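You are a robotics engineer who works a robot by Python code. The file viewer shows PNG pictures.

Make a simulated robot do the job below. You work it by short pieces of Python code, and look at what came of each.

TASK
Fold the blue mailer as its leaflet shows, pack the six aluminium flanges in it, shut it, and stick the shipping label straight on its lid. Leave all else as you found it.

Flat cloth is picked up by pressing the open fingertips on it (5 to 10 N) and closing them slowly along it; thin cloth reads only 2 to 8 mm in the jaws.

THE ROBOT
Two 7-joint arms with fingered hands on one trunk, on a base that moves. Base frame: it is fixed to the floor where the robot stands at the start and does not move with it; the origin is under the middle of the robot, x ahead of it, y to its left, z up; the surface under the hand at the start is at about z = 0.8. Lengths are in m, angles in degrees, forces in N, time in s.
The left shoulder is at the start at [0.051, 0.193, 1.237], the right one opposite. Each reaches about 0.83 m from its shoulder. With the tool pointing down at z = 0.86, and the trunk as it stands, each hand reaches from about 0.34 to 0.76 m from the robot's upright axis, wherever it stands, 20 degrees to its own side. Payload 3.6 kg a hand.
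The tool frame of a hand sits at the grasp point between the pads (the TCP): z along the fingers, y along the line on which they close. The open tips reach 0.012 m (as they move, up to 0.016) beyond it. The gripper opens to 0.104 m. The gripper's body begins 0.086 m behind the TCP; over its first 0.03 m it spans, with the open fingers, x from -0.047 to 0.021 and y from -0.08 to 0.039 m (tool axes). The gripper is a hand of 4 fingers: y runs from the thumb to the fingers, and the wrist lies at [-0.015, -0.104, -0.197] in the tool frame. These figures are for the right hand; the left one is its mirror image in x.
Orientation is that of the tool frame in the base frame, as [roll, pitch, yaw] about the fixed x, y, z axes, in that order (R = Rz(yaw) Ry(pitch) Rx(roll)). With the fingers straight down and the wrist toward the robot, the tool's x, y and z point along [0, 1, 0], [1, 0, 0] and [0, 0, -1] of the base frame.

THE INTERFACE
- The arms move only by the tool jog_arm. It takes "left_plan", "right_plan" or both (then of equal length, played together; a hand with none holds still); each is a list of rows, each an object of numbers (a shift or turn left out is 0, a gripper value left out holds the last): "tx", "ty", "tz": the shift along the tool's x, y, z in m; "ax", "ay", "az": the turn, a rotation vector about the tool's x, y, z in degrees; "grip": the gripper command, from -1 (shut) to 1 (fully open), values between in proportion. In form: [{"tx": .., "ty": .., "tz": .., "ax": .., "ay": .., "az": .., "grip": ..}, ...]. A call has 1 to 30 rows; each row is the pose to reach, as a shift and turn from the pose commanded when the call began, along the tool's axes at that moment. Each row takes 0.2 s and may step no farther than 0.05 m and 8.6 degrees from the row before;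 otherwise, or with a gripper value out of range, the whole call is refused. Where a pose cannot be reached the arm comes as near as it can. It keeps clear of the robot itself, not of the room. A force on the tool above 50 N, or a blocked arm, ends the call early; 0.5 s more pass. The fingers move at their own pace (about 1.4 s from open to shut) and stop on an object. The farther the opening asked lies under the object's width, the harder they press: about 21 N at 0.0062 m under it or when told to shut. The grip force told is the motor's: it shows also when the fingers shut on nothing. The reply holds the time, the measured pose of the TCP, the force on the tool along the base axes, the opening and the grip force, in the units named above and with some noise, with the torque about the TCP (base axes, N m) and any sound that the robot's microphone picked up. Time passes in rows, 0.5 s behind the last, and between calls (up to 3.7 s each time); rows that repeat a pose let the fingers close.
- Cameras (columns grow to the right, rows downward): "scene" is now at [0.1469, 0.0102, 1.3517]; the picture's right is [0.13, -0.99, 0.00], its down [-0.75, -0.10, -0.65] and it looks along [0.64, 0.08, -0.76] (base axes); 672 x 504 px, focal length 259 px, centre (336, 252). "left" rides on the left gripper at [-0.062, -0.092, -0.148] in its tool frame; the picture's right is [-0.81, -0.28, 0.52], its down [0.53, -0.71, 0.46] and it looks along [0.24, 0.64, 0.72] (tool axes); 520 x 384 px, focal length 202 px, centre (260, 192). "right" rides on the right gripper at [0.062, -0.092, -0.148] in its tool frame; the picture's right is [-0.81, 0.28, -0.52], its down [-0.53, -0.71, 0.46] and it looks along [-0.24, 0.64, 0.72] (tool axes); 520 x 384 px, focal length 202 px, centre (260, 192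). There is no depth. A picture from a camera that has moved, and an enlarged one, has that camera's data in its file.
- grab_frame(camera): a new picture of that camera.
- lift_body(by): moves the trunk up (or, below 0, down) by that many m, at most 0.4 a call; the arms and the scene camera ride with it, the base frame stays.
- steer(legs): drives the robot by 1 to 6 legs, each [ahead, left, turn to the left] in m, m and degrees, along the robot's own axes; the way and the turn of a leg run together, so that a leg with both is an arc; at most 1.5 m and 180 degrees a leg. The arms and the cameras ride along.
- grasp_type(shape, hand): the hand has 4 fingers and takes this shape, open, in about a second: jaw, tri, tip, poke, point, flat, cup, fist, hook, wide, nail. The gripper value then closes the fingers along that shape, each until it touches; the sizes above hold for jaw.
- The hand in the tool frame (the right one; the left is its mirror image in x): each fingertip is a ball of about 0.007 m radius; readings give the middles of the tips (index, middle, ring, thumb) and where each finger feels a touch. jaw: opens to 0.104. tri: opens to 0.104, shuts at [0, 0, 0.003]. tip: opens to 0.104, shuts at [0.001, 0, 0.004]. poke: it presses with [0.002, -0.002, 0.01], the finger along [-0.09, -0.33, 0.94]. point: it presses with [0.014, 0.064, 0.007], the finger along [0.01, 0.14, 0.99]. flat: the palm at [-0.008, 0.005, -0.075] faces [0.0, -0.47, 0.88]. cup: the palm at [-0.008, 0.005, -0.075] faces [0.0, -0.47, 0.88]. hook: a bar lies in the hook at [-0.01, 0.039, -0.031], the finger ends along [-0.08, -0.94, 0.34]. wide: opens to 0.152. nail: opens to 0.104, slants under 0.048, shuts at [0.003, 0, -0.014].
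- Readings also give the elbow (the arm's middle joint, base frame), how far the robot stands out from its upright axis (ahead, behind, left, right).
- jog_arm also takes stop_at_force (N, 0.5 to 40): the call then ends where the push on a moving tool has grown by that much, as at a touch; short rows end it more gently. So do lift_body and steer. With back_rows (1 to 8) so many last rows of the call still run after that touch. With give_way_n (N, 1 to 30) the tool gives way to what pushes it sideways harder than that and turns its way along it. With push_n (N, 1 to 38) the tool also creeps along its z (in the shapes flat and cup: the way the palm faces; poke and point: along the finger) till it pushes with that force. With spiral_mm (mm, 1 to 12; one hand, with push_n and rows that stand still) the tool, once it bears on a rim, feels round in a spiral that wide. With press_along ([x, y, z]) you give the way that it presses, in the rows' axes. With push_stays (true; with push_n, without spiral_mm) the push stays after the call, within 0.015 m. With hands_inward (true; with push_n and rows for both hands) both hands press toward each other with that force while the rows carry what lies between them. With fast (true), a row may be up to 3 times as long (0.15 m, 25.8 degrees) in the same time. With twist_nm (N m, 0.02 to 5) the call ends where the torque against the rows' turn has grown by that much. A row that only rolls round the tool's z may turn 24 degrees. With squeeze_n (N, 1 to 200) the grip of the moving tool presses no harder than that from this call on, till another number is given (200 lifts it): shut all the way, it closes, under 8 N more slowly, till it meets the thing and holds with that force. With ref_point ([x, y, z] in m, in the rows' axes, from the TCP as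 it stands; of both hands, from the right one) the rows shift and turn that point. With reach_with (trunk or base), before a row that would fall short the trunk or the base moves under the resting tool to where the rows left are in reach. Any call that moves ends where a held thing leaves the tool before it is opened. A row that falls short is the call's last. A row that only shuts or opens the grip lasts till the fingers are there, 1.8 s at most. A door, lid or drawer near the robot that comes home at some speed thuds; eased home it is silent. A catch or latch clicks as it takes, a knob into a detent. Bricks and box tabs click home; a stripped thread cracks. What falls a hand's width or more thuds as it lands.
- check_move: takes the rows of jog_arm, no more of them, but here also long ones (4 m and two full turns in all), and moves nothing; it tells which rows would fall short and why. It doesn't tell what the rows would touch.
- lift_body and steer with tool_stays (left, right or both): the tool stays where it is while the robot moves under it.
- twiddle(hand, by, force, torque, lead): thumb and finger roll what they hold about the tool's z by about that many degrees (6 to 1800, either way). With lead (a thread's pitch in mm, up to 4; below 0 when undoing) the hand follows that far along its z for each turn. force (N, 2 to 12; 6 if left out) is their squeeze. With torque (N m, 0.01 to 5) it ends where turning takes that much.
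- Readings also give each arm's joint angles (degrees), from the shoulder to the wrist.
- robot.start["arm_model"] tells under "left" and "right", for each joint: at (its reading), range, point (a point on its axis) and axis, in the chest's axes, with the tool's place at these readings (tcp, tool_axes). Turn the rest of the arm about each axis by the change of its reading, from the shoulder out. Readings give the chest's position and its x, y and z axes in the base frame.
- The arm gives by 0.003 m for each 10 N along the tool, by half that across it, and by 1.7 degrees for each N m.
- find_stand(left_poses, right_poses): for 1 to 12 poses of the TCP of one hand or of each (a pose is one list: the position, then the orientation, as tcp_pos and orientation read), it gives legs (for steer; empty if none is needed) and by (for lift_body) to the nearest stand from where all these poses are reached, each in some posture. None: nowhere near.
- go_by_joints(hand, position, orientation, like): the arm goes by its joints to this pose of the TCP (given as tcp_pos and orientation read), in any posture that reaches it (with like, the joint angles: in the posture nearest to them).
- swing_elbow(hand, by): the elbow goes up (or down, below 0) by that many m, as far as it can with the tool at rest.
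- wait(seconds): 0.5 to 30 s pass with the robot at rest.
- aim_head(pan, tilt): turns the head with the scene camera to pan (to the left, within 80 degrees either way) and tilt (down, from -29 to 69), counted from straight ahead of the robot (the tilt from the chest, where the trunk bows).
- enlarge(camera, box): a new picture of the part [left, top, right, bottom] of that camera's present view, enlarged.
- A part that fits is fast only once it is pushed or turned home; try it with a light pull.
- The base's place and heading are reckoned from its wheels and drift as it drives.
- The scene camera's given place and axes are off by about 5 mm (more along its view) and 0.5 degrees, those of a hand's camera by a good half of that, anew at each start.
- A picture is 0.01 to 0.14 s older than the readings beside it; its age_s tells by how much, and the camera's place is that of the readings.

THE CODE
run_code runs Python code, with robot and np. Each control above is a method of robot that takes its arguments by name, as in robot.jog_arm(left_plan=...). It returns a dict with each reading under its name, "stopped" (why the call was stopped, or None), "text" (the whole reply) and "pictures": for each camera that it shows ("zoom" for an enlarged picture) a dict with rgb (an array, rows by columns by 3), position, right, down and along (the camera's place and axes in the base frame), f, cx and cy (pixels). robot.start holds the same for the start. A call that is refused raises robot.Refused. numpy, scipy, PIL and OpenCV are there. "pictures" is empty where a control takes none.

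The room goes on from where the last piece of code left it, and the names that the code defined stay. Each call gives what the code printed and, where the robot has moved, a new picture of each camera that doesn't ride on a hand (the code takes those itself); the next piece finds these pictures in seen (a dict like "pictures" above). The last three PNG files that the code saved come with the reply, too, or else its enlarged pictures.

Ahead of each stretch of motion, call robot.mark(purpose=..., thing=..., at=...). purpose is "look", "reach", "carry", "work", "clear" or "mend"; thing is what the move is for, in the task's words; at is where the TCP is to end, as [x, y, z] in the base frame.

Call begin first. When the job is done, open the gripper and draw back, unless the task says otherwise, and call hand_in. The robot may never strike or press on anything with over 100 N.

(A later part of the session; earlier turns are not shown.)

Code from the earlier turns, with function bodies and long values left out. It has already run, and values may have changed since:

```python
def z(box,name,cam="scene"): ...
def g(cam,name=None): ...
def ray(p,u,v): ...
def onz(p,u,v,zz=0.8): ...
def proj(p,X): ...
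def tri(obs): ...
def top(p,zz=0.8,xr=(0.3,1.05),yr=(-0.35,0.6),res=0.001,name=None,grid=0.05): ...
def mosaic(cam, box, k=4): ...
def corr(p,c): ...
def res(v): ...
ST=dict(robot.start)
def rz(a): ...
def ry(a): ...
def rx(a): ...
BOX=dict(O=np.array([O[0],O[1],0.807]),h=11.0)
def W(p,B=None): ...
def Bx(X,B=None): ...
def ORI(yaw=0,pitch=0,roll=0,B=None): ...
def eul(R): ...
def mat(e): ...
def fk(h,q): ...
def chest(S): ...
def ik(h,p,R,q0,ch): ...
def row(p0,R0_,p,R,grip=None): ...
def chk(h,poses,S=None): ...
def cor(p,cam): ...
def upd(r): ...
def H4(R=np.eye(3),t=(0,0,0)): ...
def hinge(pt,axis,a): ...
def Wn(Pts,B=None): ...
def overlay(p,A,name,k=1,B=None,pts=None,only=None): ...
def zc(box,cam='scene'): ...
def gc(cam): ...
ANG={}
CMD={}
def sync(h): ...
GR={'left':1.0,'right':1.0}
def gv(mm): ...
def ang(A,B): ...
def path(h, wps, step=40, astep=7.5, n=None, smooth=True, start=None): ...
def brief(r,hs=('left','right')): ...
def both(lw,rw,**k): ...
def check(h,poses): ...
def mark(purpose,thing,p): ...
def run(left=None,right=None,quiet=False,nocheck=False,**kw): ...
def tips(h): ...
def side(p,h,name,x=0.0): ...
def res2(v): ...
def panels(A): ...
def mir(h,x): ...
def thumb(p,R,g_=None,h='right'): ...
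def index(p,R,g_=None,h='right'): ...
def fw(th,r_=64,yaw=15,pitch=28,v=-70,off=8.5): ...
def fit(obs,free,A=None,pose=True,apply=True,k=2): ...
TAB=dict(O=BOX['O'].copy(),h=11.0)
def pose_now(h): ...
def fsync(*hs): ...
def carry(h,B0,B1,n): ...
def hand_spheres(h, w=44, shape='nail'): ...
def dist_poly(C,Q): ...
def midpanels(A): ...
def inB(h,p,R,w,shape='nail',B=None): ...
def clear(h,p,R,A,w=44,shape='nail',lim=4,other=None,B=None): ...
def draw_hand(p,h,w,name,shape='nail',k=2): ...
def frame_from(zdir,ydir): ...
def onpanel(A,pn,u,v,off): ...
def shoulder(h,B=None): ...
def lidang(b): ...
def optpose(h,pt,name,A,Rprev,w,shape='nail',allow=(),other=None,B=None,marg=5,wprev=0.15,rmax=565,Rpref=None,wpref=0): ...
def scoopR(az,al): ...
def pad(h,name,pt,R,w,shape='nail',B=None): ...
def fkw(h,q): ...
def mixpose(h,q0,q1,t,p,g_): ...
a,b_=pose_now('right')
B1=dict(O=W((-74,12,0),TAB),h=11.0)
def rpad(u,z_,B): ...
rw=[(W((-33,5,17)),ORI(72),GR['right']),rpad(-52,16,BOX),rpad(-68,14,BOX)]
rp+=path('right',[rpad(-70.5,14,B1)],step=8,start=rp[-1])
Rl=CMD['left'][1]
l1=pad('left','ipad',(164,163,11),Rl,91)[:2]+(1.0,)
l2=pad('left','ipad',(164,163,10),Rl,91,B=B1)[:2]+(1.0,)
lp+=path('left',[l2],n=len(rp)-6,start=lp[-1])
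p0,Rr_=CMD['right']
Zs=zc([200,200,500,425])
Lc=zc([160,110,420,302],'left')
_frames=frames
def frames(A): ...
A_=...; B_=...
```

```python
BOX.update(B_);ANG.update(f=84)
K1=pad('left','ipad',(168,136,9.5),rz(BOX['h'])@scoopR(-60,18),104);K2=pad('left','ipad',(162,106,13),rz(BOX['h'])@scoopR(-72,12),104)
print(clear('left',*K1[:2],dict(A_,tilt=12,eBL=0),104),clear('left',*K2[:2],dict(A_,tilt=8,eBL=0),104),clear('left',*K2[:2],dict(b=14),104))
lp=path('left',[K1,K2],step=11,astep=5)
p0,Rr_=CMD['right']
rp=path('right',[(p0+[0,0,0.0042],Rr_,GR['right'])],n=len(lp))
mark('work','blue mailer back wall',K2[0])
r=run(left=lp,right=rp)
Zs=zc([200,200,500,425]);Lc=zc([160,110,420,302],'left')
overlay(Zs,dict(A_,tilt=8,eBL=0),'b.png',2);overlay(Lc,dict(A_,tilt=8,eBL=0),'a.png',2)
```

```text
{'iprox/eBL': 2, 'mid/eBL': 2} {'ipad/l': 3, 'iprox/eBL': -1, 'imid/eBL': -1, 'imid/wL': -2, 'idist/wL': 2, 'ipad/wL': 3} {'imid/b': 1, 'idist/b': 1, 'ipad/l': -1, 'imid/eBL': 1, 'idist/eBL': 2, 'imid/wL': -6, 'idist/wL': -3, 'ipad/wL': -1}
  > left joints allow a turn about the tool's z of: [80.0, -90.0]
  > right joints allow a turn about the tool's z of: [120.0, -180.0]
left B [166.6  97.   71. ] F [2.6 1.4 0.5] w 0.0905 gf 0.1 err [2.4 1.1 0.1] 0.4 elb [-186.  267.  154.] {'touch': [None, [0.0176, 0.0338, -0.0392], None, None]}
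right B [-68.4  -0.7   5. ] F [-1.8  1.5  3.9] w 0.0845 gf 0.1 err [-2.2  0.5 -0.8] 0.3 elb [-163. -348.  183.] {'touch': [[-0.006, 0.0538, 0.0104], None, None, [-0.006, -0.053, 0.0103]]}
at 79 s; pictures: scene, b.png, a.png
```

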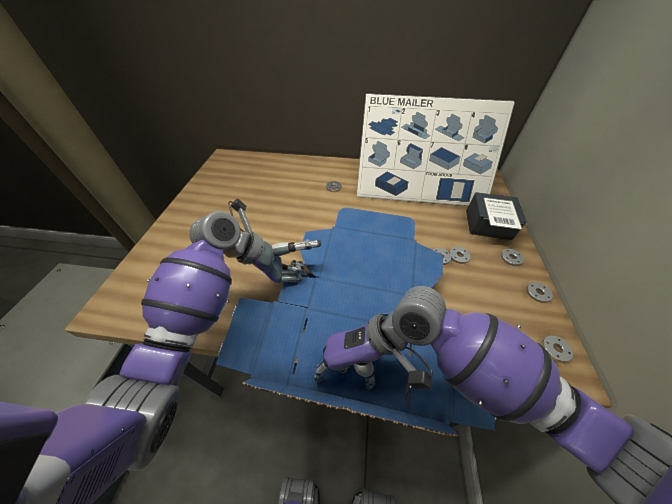

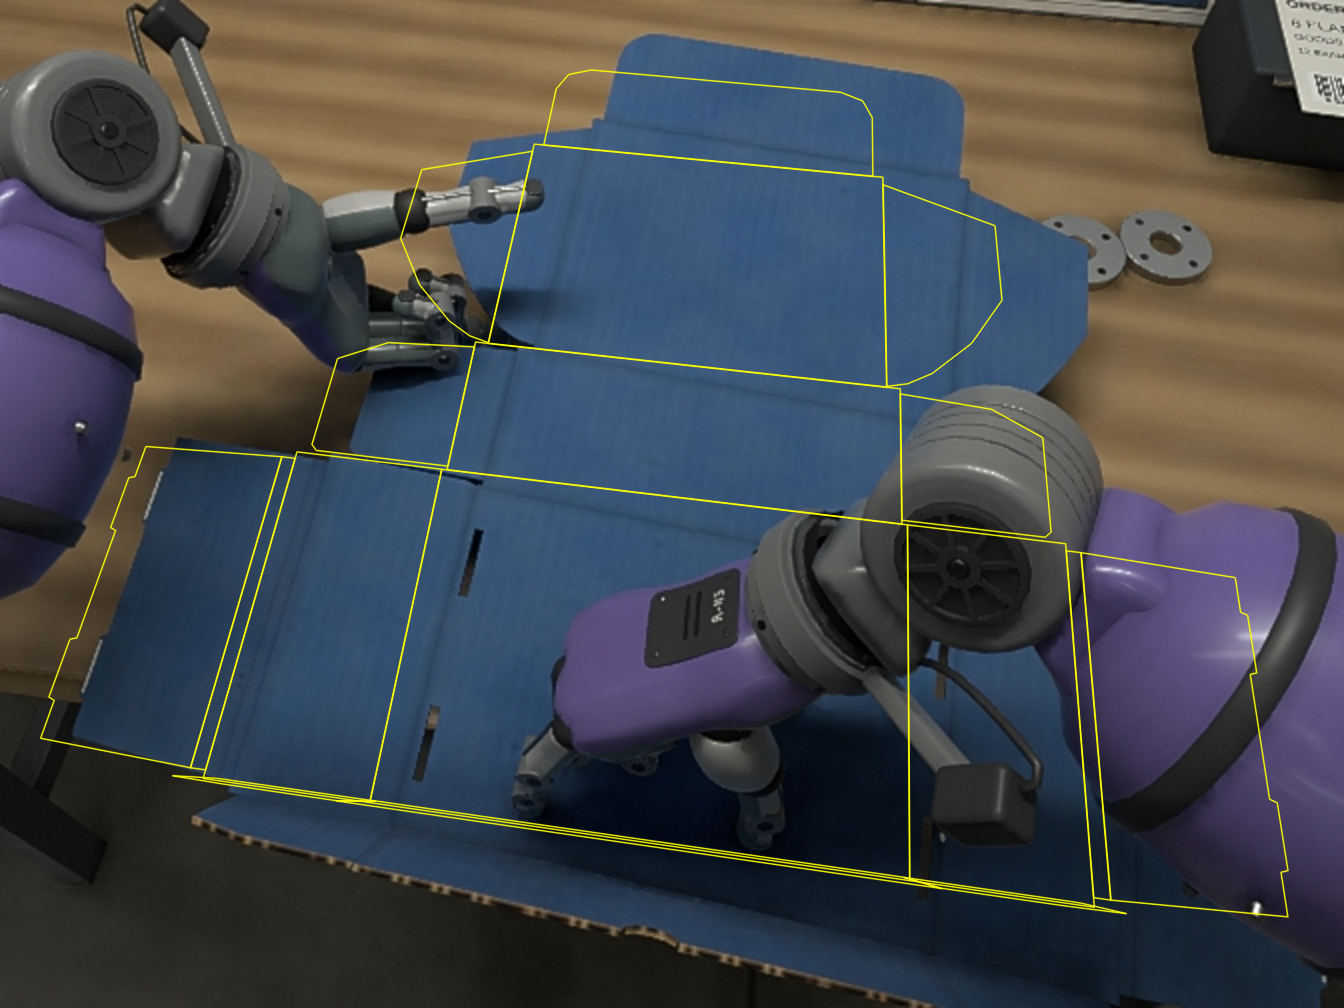

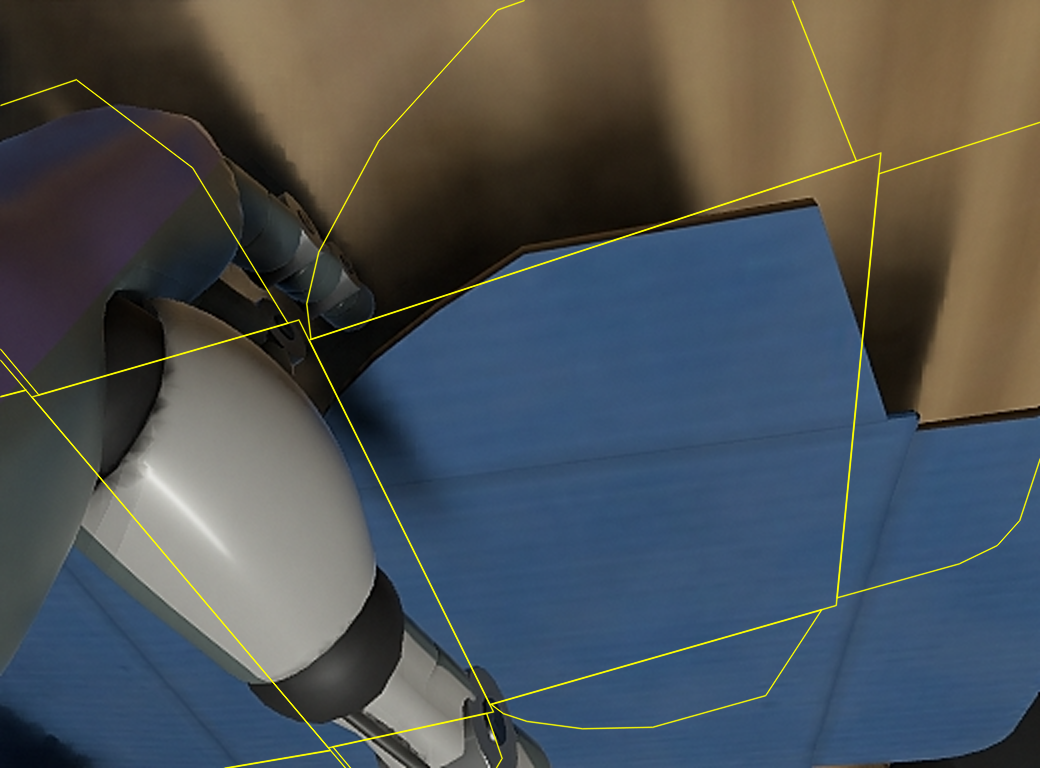

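```python
def frames(A):
    T=_frames(A)
    if A.get('tilt',0):
        Tt=hinge((A.get('piv',-44),0),(0,-1,0),A['tilt']);T={k:Tt@v_ for k,v_ in T.items()}
    if A.get('roll',0):
        Tt=hinge((0,0),(1,0,0),A['roll']);T={k:Tt@v_ for k,v_ in T.items()}
    return T
B_,A_=fit([(Zs,'l',(152,107),(534,346)),(Zs,'l',(299,-107),(969,181)),(Zs,'l',(299,107),(594,120)),(Zs,'wL',(269.5,171.5),(471,142)),(Zs,'wR',(269.5,-171.5),(1086,243)),(Zs,'iL',(70.3,271),(178,438)),(Zs,'iL',(-70.3,271),(72,737)),(Zs,'base',(56,112.8),(474,530)),(Zs,'base',(-56,112.8),(414,779)),(Zs,'base',(77,114),(480,484)),(Zs,'t',(368,81),(650,34)),(Zs,'eBL',(79,183),(352,452)),(Zs,'base',(-56,-112.8),(927,898)),
(Zs,'f',(-150.5,114),(362,861)),(Zs,'f',(-150.5,-11),(677,944)),(Lc,'wL',(216,171.5),(524,250)),(Lc,'wL',(269.5,171.5),(817,203)),(Lc,'l',(299,107),(917,414))],['tilt','roll','b','l','eBL','f'],A={'f':81,'tilt':12,'piv':-25},apply=False)
Z2=zc([250,235,362,319])
overlay(Z2,A_,'b.png',2,B=B_);overlay(zc([380,110,510,206],'right'),A_,'c.png',2,B=B_)
fsync('left');print(clear('left',*CMD['left'],A_,100,B=B_),onpanel(A_,'wL',180,148,0),onpanel(A_,'b',151,110,0))
print(Bx(tips('left'),B_),Bx(tips('right'),B_),Bx(B_['O'],TAB),ST['left_fingertips'])
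```

```text
shift [-18.1 -16.7   0. ] h 7.01 {'tilt': np.float64(17.1), 'roll': np.float64(1.3), 'b': np.float64(-4.3), 'l': np.float64(-2.9), 'eBL': np.float64(-0.4), 'f': np.float64(84.7)} res mm [-0.8 -0.  -1.1 -1.4 -1.2 -1.  -0.1 -0.2 -0.2  0.1 -0.6 -0.4  0.   0.1  0.5 -1.   0.1  0.4  1.5  0.2  4.7 -0.2 -1.2  0.9 -0.2 -0.2 -2.3  0.8  1.6 -1.1 -0.5
  0.5 -1.1 -0.4 -0.9 -0.8]
{'ring/eBL': -7, 'mid/eBL': -1} [174.7923 148.1659  54.0323] [145.9689 109.943   48.1585]
[[172.5861 135.5672  12.6446]
 [151.3191 164.4339  83.5497]
 [133.5286 165.669   89.0836]
 [180.5152 114.4225 129.0822]] [[-55.1376  61.4056   1.0945]
 [-31.8618  10.6051  49.3484]
 [-14.7274   8.7516  54.0098]
 [-48.9011 -35.791    2.1252]] [-95.8783  -6.688    0.    ] [[0.0001, 0.0591, 0.0023], [0.0087, -0.0034, -0.046], [0.0247, -0.0073, -0.0548], [0.0003, -0.0595, 0.001]]
at 82 s; pictures: b.png, c.png
```

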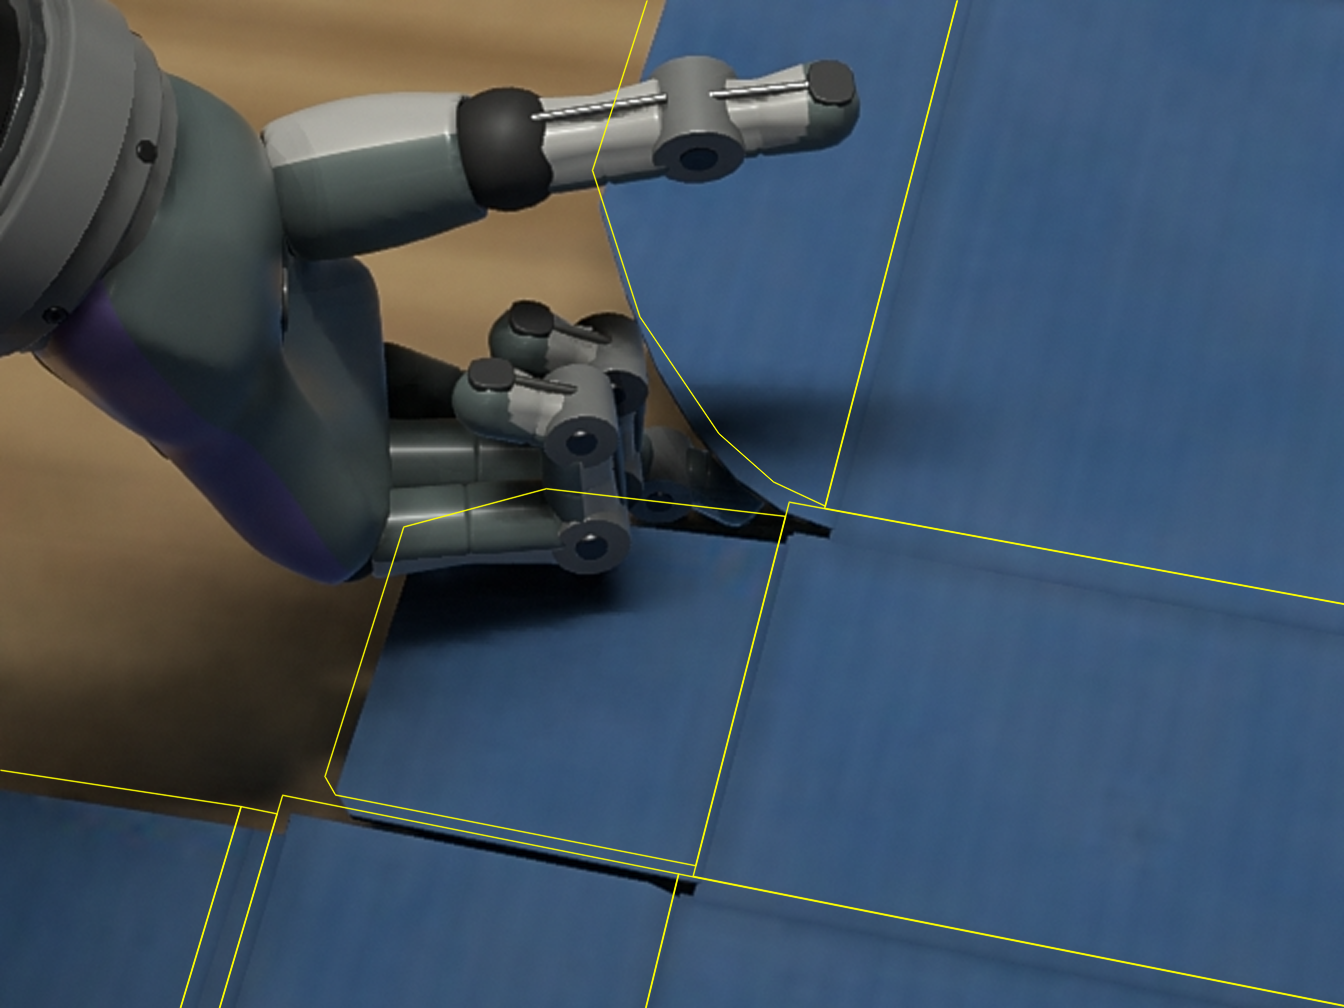

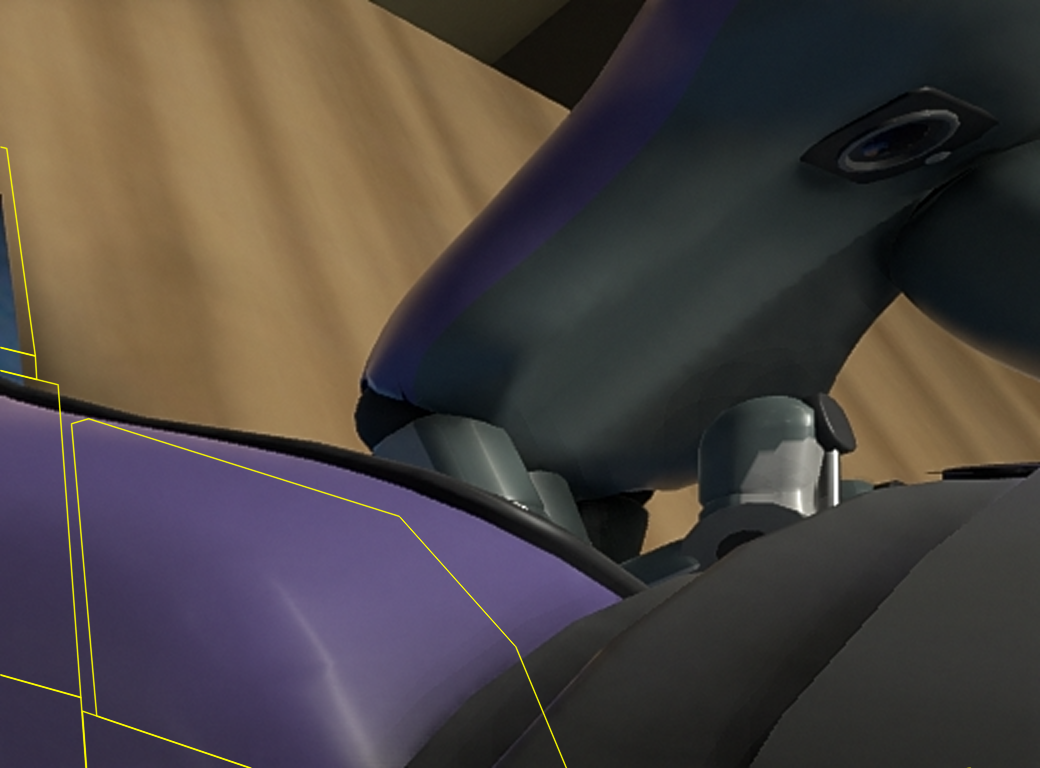

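```python
Zs=zc([200,200,520,440]);Lc=zc([160,110,420,302],'left');Rc=gc('right')
overlay(Zs,A_,'b.png',2,B=B_);overlay(Lc,A_,'a.png',2,B=B_);overlay(Rc,A_,'c.png',2,B=B_)
print(Bx(pose_now('right')[0],B_),Bx(CMD['right'][0],B_))
```

```text
[-50.7651  14.182    5.4481] [-49.0983  12.0785   5.8037]
at 86 s; pictures: b.png, a.png, c.png
```

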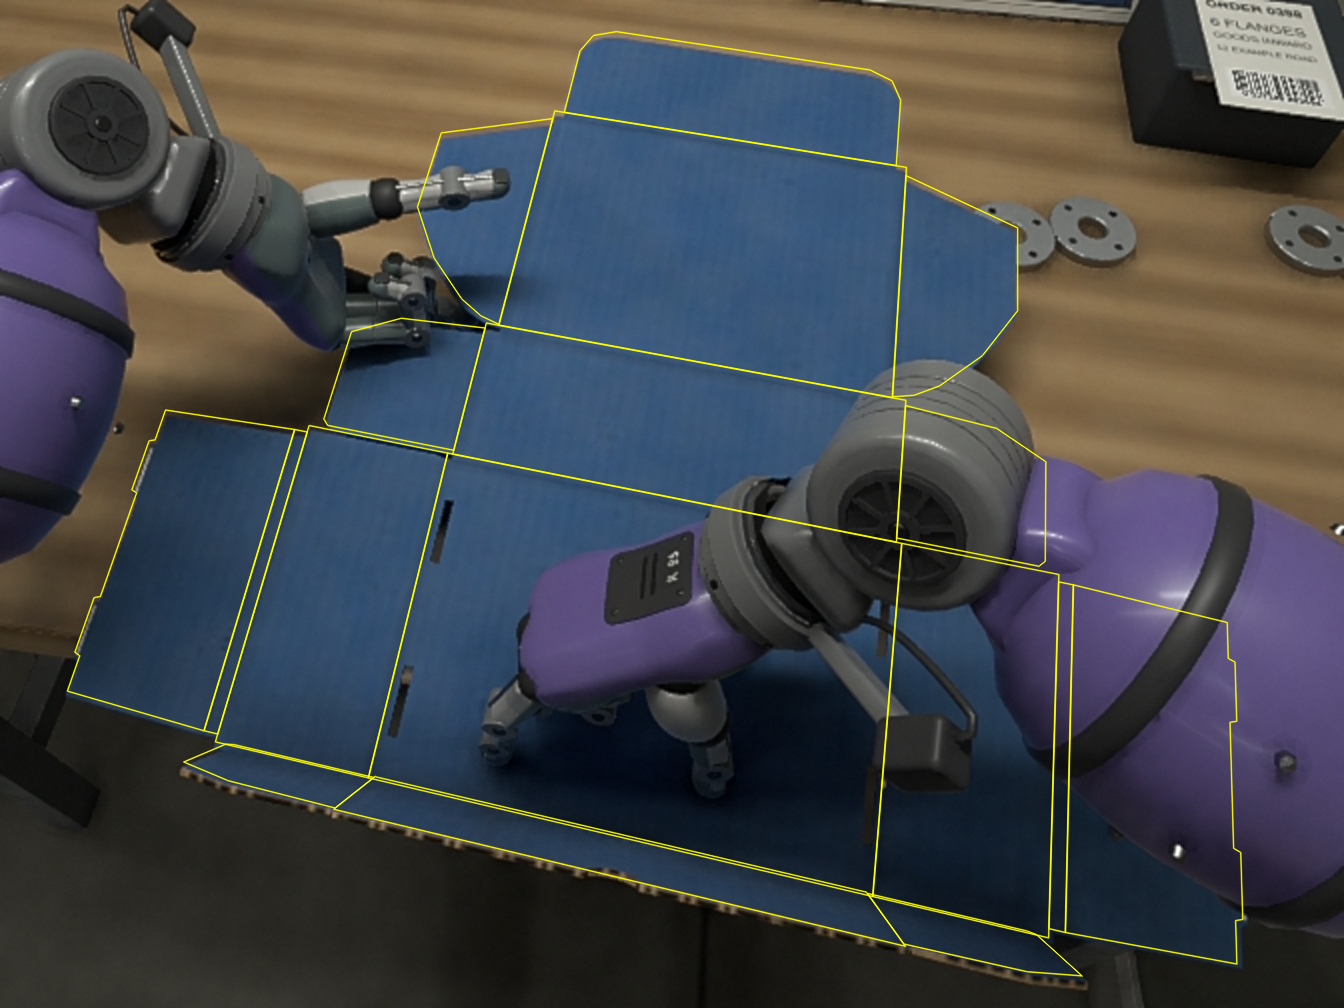

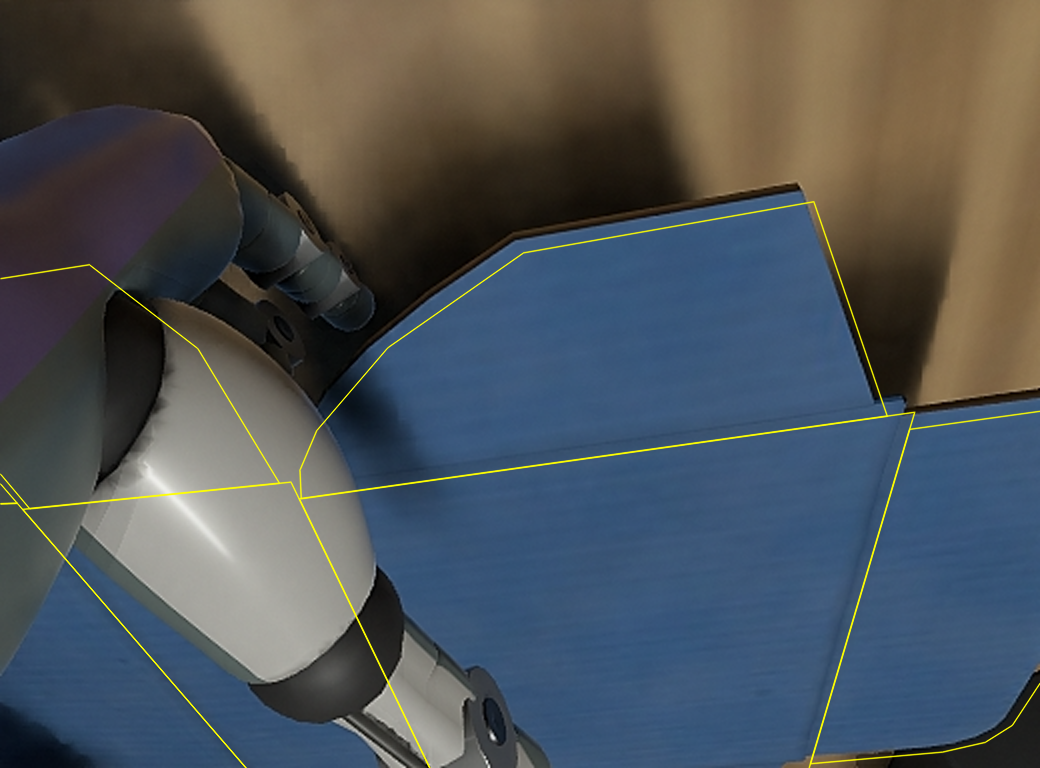

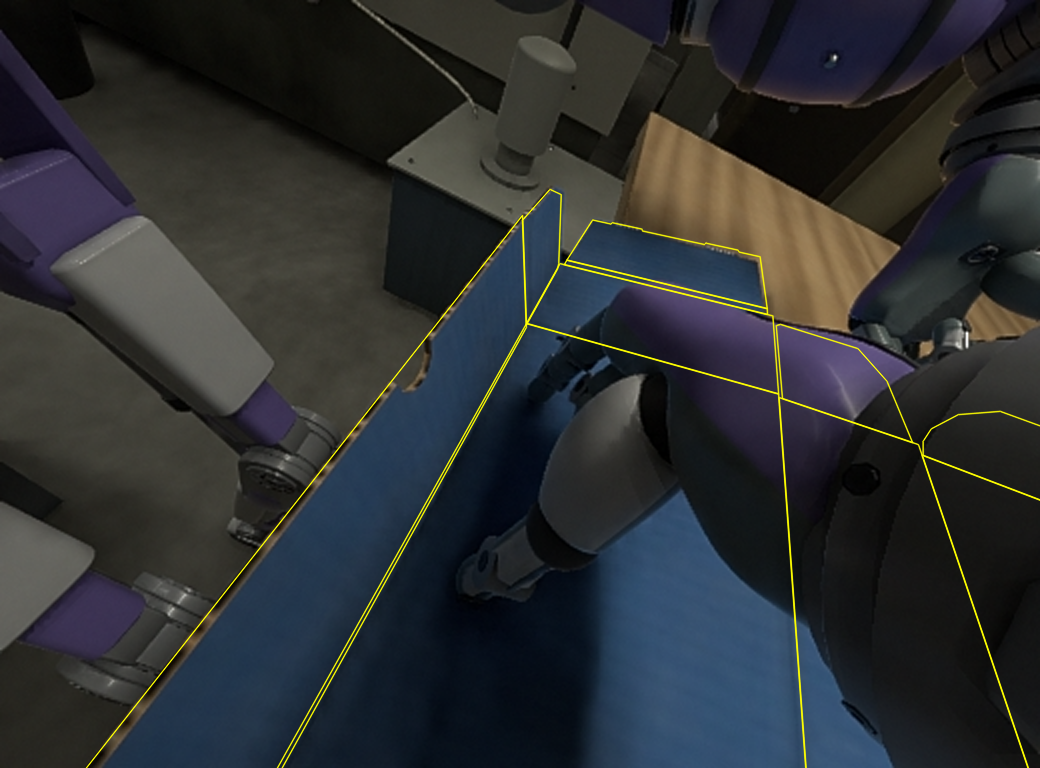

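```python
BOX.update(B_);BOX['O']=W((-2,1,0))
fsync('left');p0,Rl=CMD['left']
uu=rz(BOX['h'])@np.array([1,0,0.])
lp=path('left',[(p0+uu*0.004+[0,0,-0.001],Rl,1.0)],n=2)
p1,Rr_=CMD['right']
rp=path('right',[(p1+[0,0,0.0045],Rr_,GR['right'])],n=4)
mark('mend','blue mailer',p1+[0,0,0.0045])
r=run(left=lp,right=rp+[rp[-1]])
Zs=zc([200,200,520,440]);Lc=zc([160,110,420,302],'left')
A1=dict(f=85,tilt=8,piv=-23,b=-3,l=-3)
overlay(Zs,A1,'b.png',2);overlay(Lc,A1,'a.png',2);print(Bx(tips('left'))[0])
```

```text
> left joints allow a turn about the tool's z of: [80.0, -90.0]
  > right joints allow a turn about the tool's z of: [110.0, -180.0]
left B [182.5 125.4  68. ] F [-0.3  1.5  0.6] w 0.0983 gf 0.1 err [ 2.5  0.1 -1.6] 0.2 elb [-180.  272.  155.] {'touch': [[-0.0005, 0.0534, 0.0038], None, None, None]}
right B [-48.9  12.6   9. ] F [-0.3  0.7 -0.6] w 0.0828 gf 0.1 err [-1.8  1.6 -1.3] 0.2 elb [-119. -340.  186.] {}
[179.0128 134.2279   9.6279]
at 90 s; pictures: scene, b.png, a.png
```

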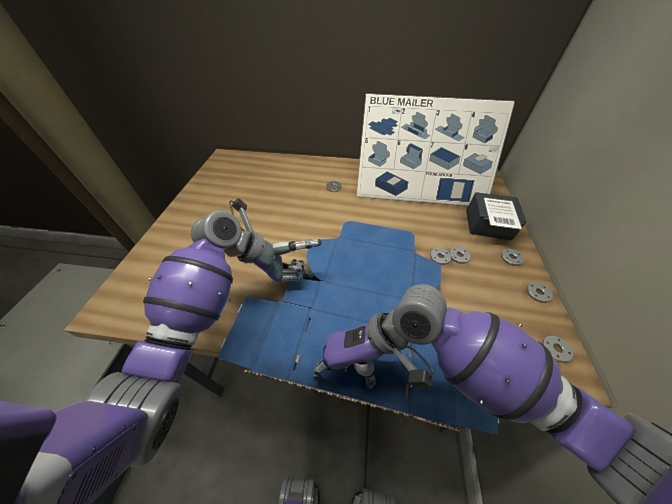

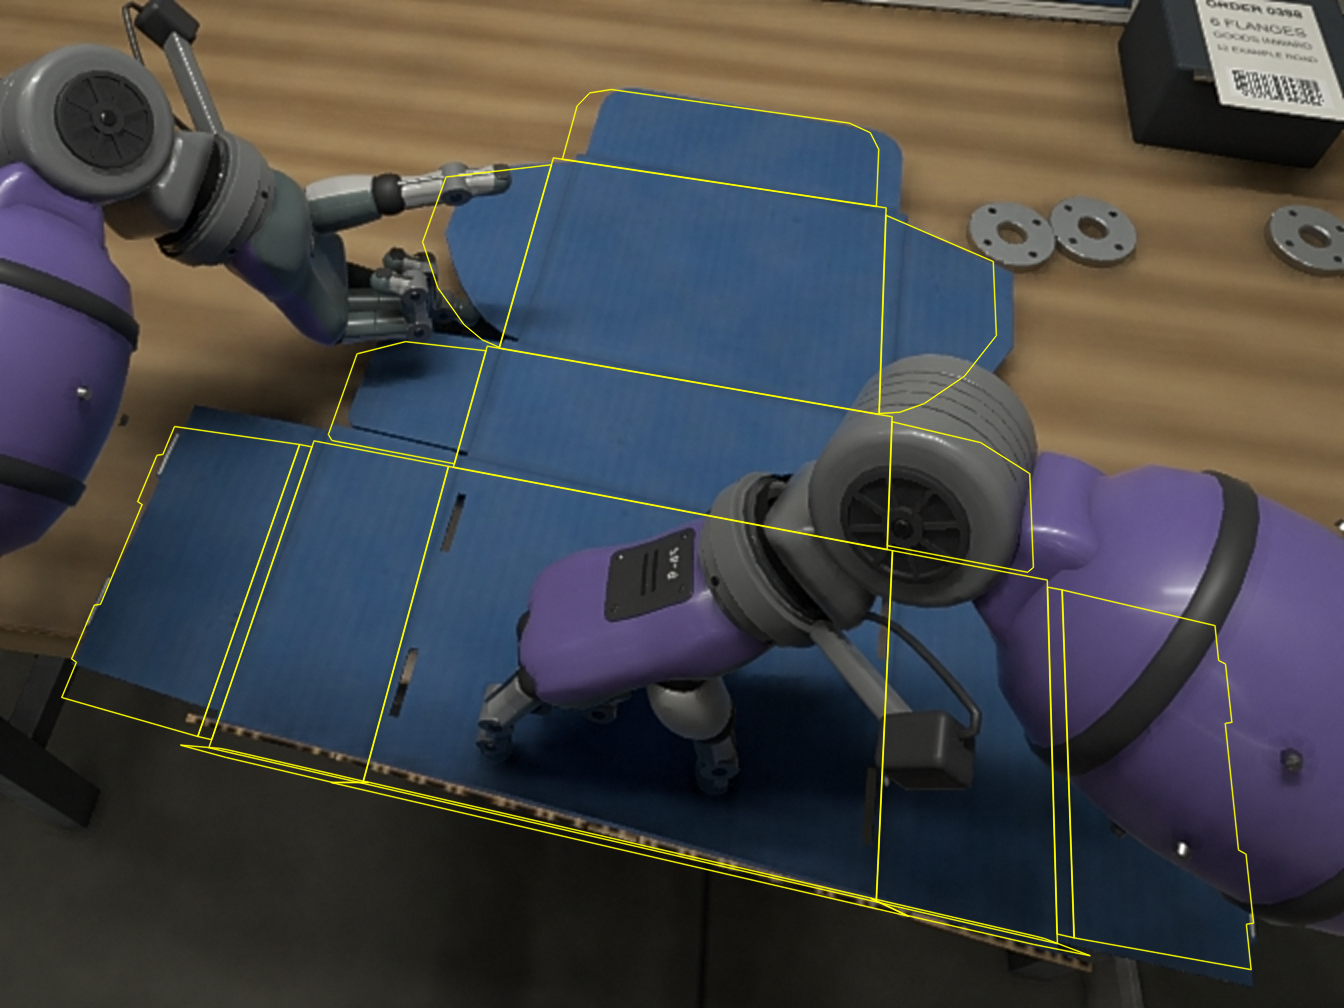

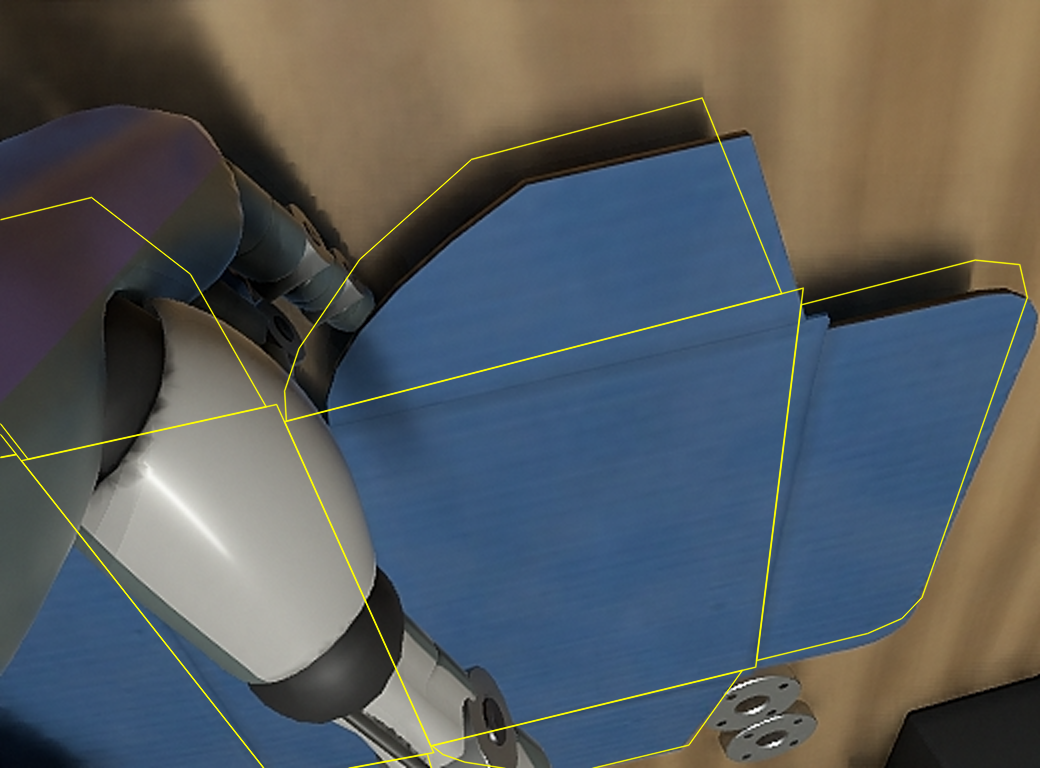

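```python
Zs=zc([200,200,520,440]);Lc=zc([160,110,420,302],'left')
B_,A_=fit([(Zs,'l',(152,107),(518,341)),(Zs,'l',(299,-107),(908,214)),(Zs,'l',(299,107),(577,155)),(Zs,'wR',(269.5,-171.5),(1013,272)),(Zs,'iL',(70.3,271),(194,406)),(Zs,'iL',(-70.3,271),(76,671)),(Zs,'base',(56,112.8),(458,494)),(Zs,'base',(-56,112.8),(390,714)),(Zs,'base',(77,114),(466,455)),(Zs,'iR',(-70.3,-271),(1251,985)),
(Lc,'wL',(216,171.5),(524,183)),(Lc,'wL',(269.5,171.5),(750,134)),(Lc,'l',(299,107),(828,316))],['tilt','roll','b','l','wL'],A={'f':85,'tilt':5,'piv':-25},apply=False)
overlay(Zs,A_,'b.png',2,B=B_);overlay(Lc,A_,'a.png',2,B=B_)
print(onpanel(A_,'wL',170,138,0),onpanel(A_,'b',151,110,0))
print(Bx(tips('left'),B_)[0],Bx(tips('right'),B_),Bx(B_['O'],TAB))
```

```text
shift [ 4.4 -2.5  0. ] h 4.88 {'tilt': np.float64(7.5), 'roll': np.float64(0.2), 'b': np.float64(-5.4), 'l': np.float64(0.8), 'wL': np.float64(1.9)} res mm [-0.5  0.2 -0.6 -0.5 -0.4 -0.9 -0.  -0.9  0.2 -0.4 -0.4 -2.3  0.2 -0.8  0.1  1.3  0.8 -0.   0.6  0.3 -0.5  0.7 -1.1  0.5 -1.3 -0.6]
[170.5272 139.1526  17.6959] [151.4338 110.9263  15.5681]
[169.4343 143.0973   9.6279] [[-60.7229  61.5634   4.8069]
 [-34.3968  11.894   53.399 ]
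 [-17.2164  10.6913  58.1041]
 [-48.7758 -36.01     6.0647]] [-93.5955  -8.3443   0.    ]
at 90 s; pictures: b.png, a.png
```

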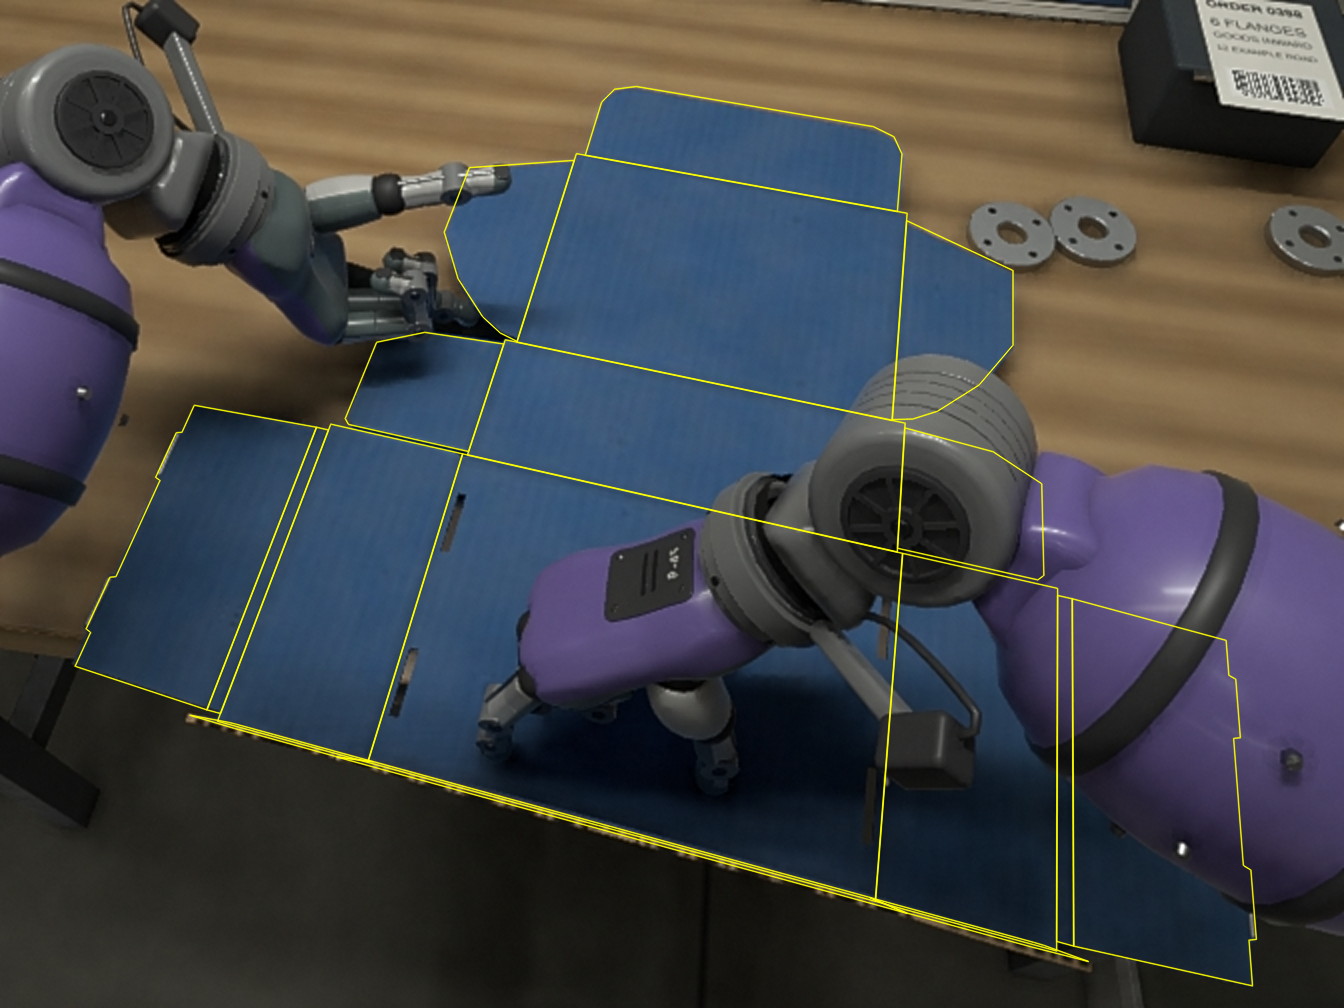

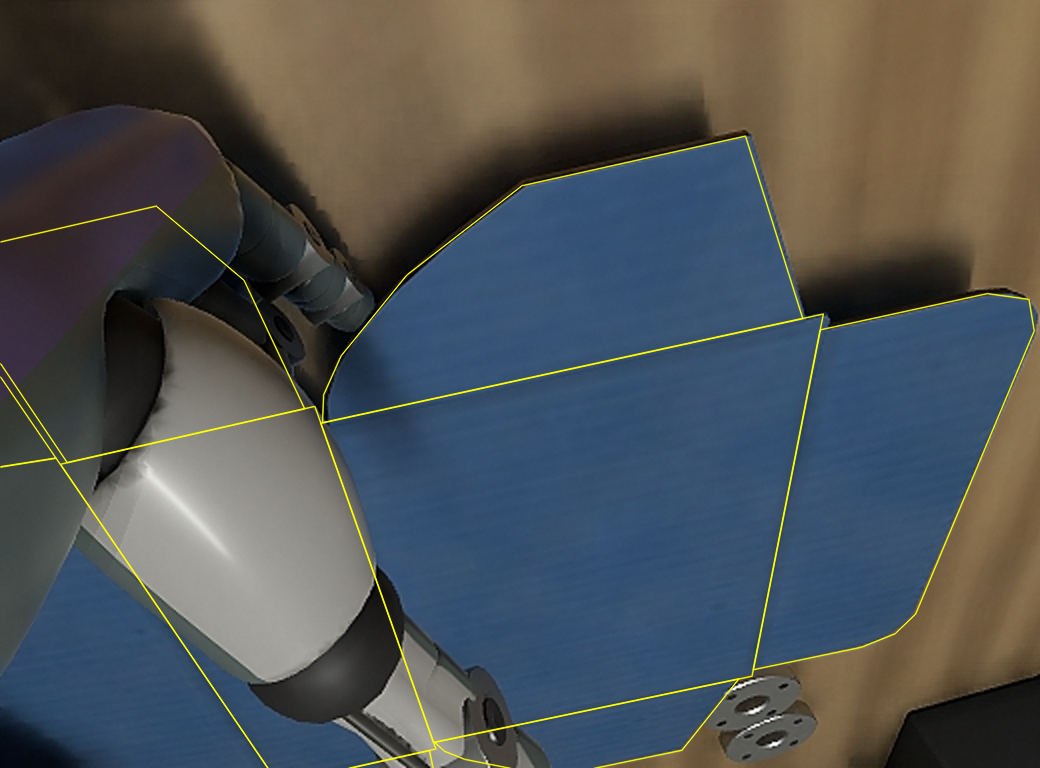

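```python
BOX.update(B_);ANG.update(f=85)
def bmax(HO,l=0):
    for b in range(95,145):
        Q=midpanels({'b':b,'l':l})
        if min((dist_poly(HO[1],Q[k])-HO[2]-1).min() for k in('b','l','t','wR','wL'))<0: return b-1
    return 145
def holdpose(uth,vth,yaw,roll,zc_=9.5):
    R=ORI(yaw,0,roll);N,C,Rr=hand_spheres('right',84)
    return W((uth,vth,zc_))-R@C[N=='tpad'][0]/1000,R
for yaw in(50,65,80,90):
    for roll in(0,-12,-22,-30):
        for uth in(-17,):
            p,R=holdpose(uth,-35,yaw,roll,7);HO=inB('right',p,R,84)
            q,e,pts=ik('right',p,R,np.array(ST['right_joint angles']),chest(ST))
            print(yaw,roll,uth,bmax(HO),bmax(HO,-20),{k:v_ for k,v_ in clear('right',p,R,{'f':85},84).items() if 'pad' not in k},np.round(q),round(e))
```

```text
50 0 -17 97 100 {} [ 37.  33. -57. 124.  18. -67.  23.] 0
50 -12 -17 105 107 {} [ 34.  28. -61. 125.   1. -75.  21.] 0
50 -22 -17 111 113 {} [ 32.  24. -64. 124. -12. -79.  18.] 0
50 -30 -17 116 117 {} [ 29.  21. -66. 122. -23. -81.  15.] 0
65 0 -17 102 109 {} [ 39.  34. -57. 122.  30. -64.   6.] 0
65 -12 -17 111 118 {} [ 35.  31. -59. 125.  12. -68.   6.] 0
65 -22 -17 118 125 {} [ 31.  28. -62. 126.  -3. -70.   4.] 0
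65 -30 -17 123 129 {} [ 27.  26. -64. 126. -15. -71.   2.] 0
80 0 -17 98 111 {} [ 41.  34. -57. 119.  42. -63. -12.] 0
80 -12 -17 108 122 {} [ 36.  33. -58. 125.  25. -64. -11.] 0
80 -22 -17 116 130 {} [ 31.  32. -60. 127.   9. -63. -12.] 0
80 -30 -17 122 137 {} [ 26.  31. -61. 128.  -3. -61. -12.] 0
90 0 -17 96 109 {} [ 43.  33. -57. 118.  50. -65. -23.] 0
90 -12 -17 106 120 {} [ 37.  34. -58. 124.  34. -63. -23.] 0
90 -22 -17 114 128 {} [ 31.  34. -59. 127.  19. -60. -23.] 0
90 -30 -17 121 135 {'palm/f': 3} [ 26.  34. -59. 129.   7. -56. -24.] 0
at 90 s; pictures: none, as the robot has not moved
```

```python
fsync('right','left')
p1,Rr_=CMD['right']
hp,hR=holdpose(-15,-35,80,-25,17)
rp=path('right',[(p1+[0,0,0.007],Rr_,GR['right']),(hp,hR,GR['right'])],step=15)
print([clear('right',p,R,A_,84,lim=1) for p,R,_ in rp])
mark('reach','blue mailer',hp)
r=run(right=rp)
r=run(right=[(hp-[0,0,0.002*i],hR,GR['right']) for i in range(1,7)],stop_at_force=2)
print(Bx(tips('right')))
K2=pad('left','ipad',(163,106,8.5),rz(BOX['h'])@scoopR(-72,15),104)
K1=pad('left','ipad',(173,131,8),rz(BOX['h'])@scoopR(-68,14),104)
print(clear('left',*K1[:2],{'b':10},104),clear('left',*K2[:2],{'b':11},104))
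Lc=zc([160,110,420,302],'left');overlay(Lc,A_,'a.png',2)
```

```text
[{}, {}, {}, {}, {}, {}]
  > right joints allow a turn about the tool's z of: [40.0, -250.0]
right B [-5.6 14.6 19.8] F [-0.2 -0.3  0. ] w 0.0817 gf 0.1 err [ 1.2  0.4 -0.5] 0.4 elb [-179. -350.  163.] {}
STOPPED: stopped in row 6 (right hand): the force on the tool changed by as much as was asked; the commanded pose now lies on the row's line, as far along as the tool got
  > right joints allow a turn about the tool's z of: [40.0, -250.0]
  > stopped in row 6 (right hand): the force on the tool changed by as much as was asked; the commanded pose now lies on the row's line, as far along as the tool got
right B [-6.2 15.4 11.2] F [-0.4 -0.7  0.1] w 0.0817 gf 0.1 err [0. 0. 0.] 0.0 elb [-179. -349.  162.] {}
[[  3.4585  63.3689   7.1809]
 [-18.9173  13.9324  57.9417]
 [ -9.1556   9.0334  72.0647]
 [-13.2085 -33.5111   8.3572]]
{'imid/wL': 1, 'idist/wL': 1, 'ipad/wL': 0, 'imid/table': 3, 'idist/table': 3, 'ipad/table': 3} {'imid/b': 1, 'idist/b': 1, 'ipad/l': -1, 'imid/eBL': 1, 'idist/eBL': 2, 'imid/wL': -6, 'idist/wL': -4, 'ipad/wL': -1, 'ipad/table': 4}
at 93 s; pictures: scene, a.png
```

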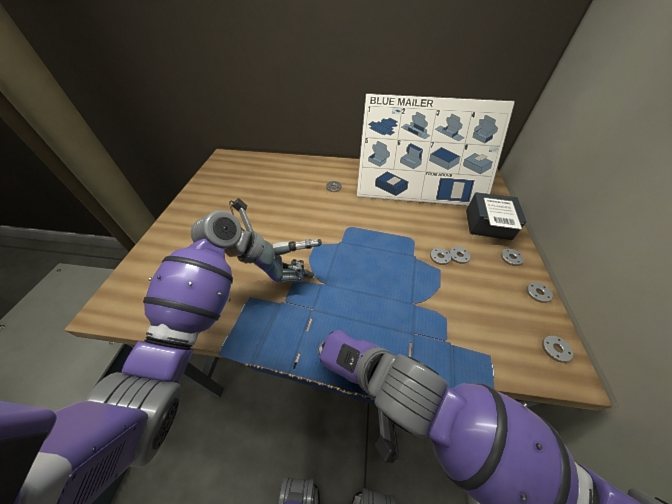

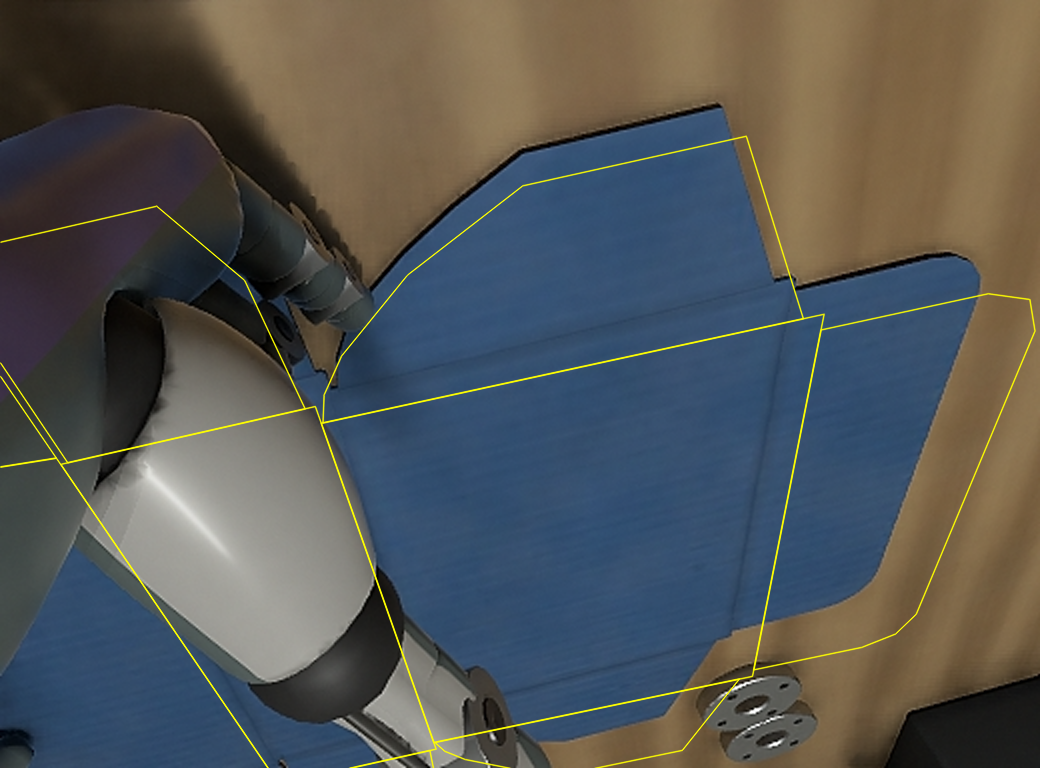

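```python
Zs=zc([200,200,520,440])
A0={'f':85}
B_,A_=fit([(Lc,'wL',(216,171.5),(524,151)),(Lc,'wL',(269.5,171.5),(721,107)),(Lc,'l',(299,107),(796,279)),(Lc,'l',(152,107),(337,388)),(Lc,'l',(299,-107),(732,637)),(Lc,'wR',(269.5,-171.5),(664,714))],[],A=A0,apply=False)
overlay(Zs,A0,'b.png',2,B=B_);print(Bx(B_['O'],TAB))
```

```text
shift [ 2.5 -0.1  0. ] h 3.82 {} res mm [ 0.2  0.5  0.4  0.1 -0.4 -0.2  0.  -0.1 -0.9 -0.5  0.5 -0.3]
[-91.1363  -8.6765   0.    ]
at 93 s; pictures: b.png
```

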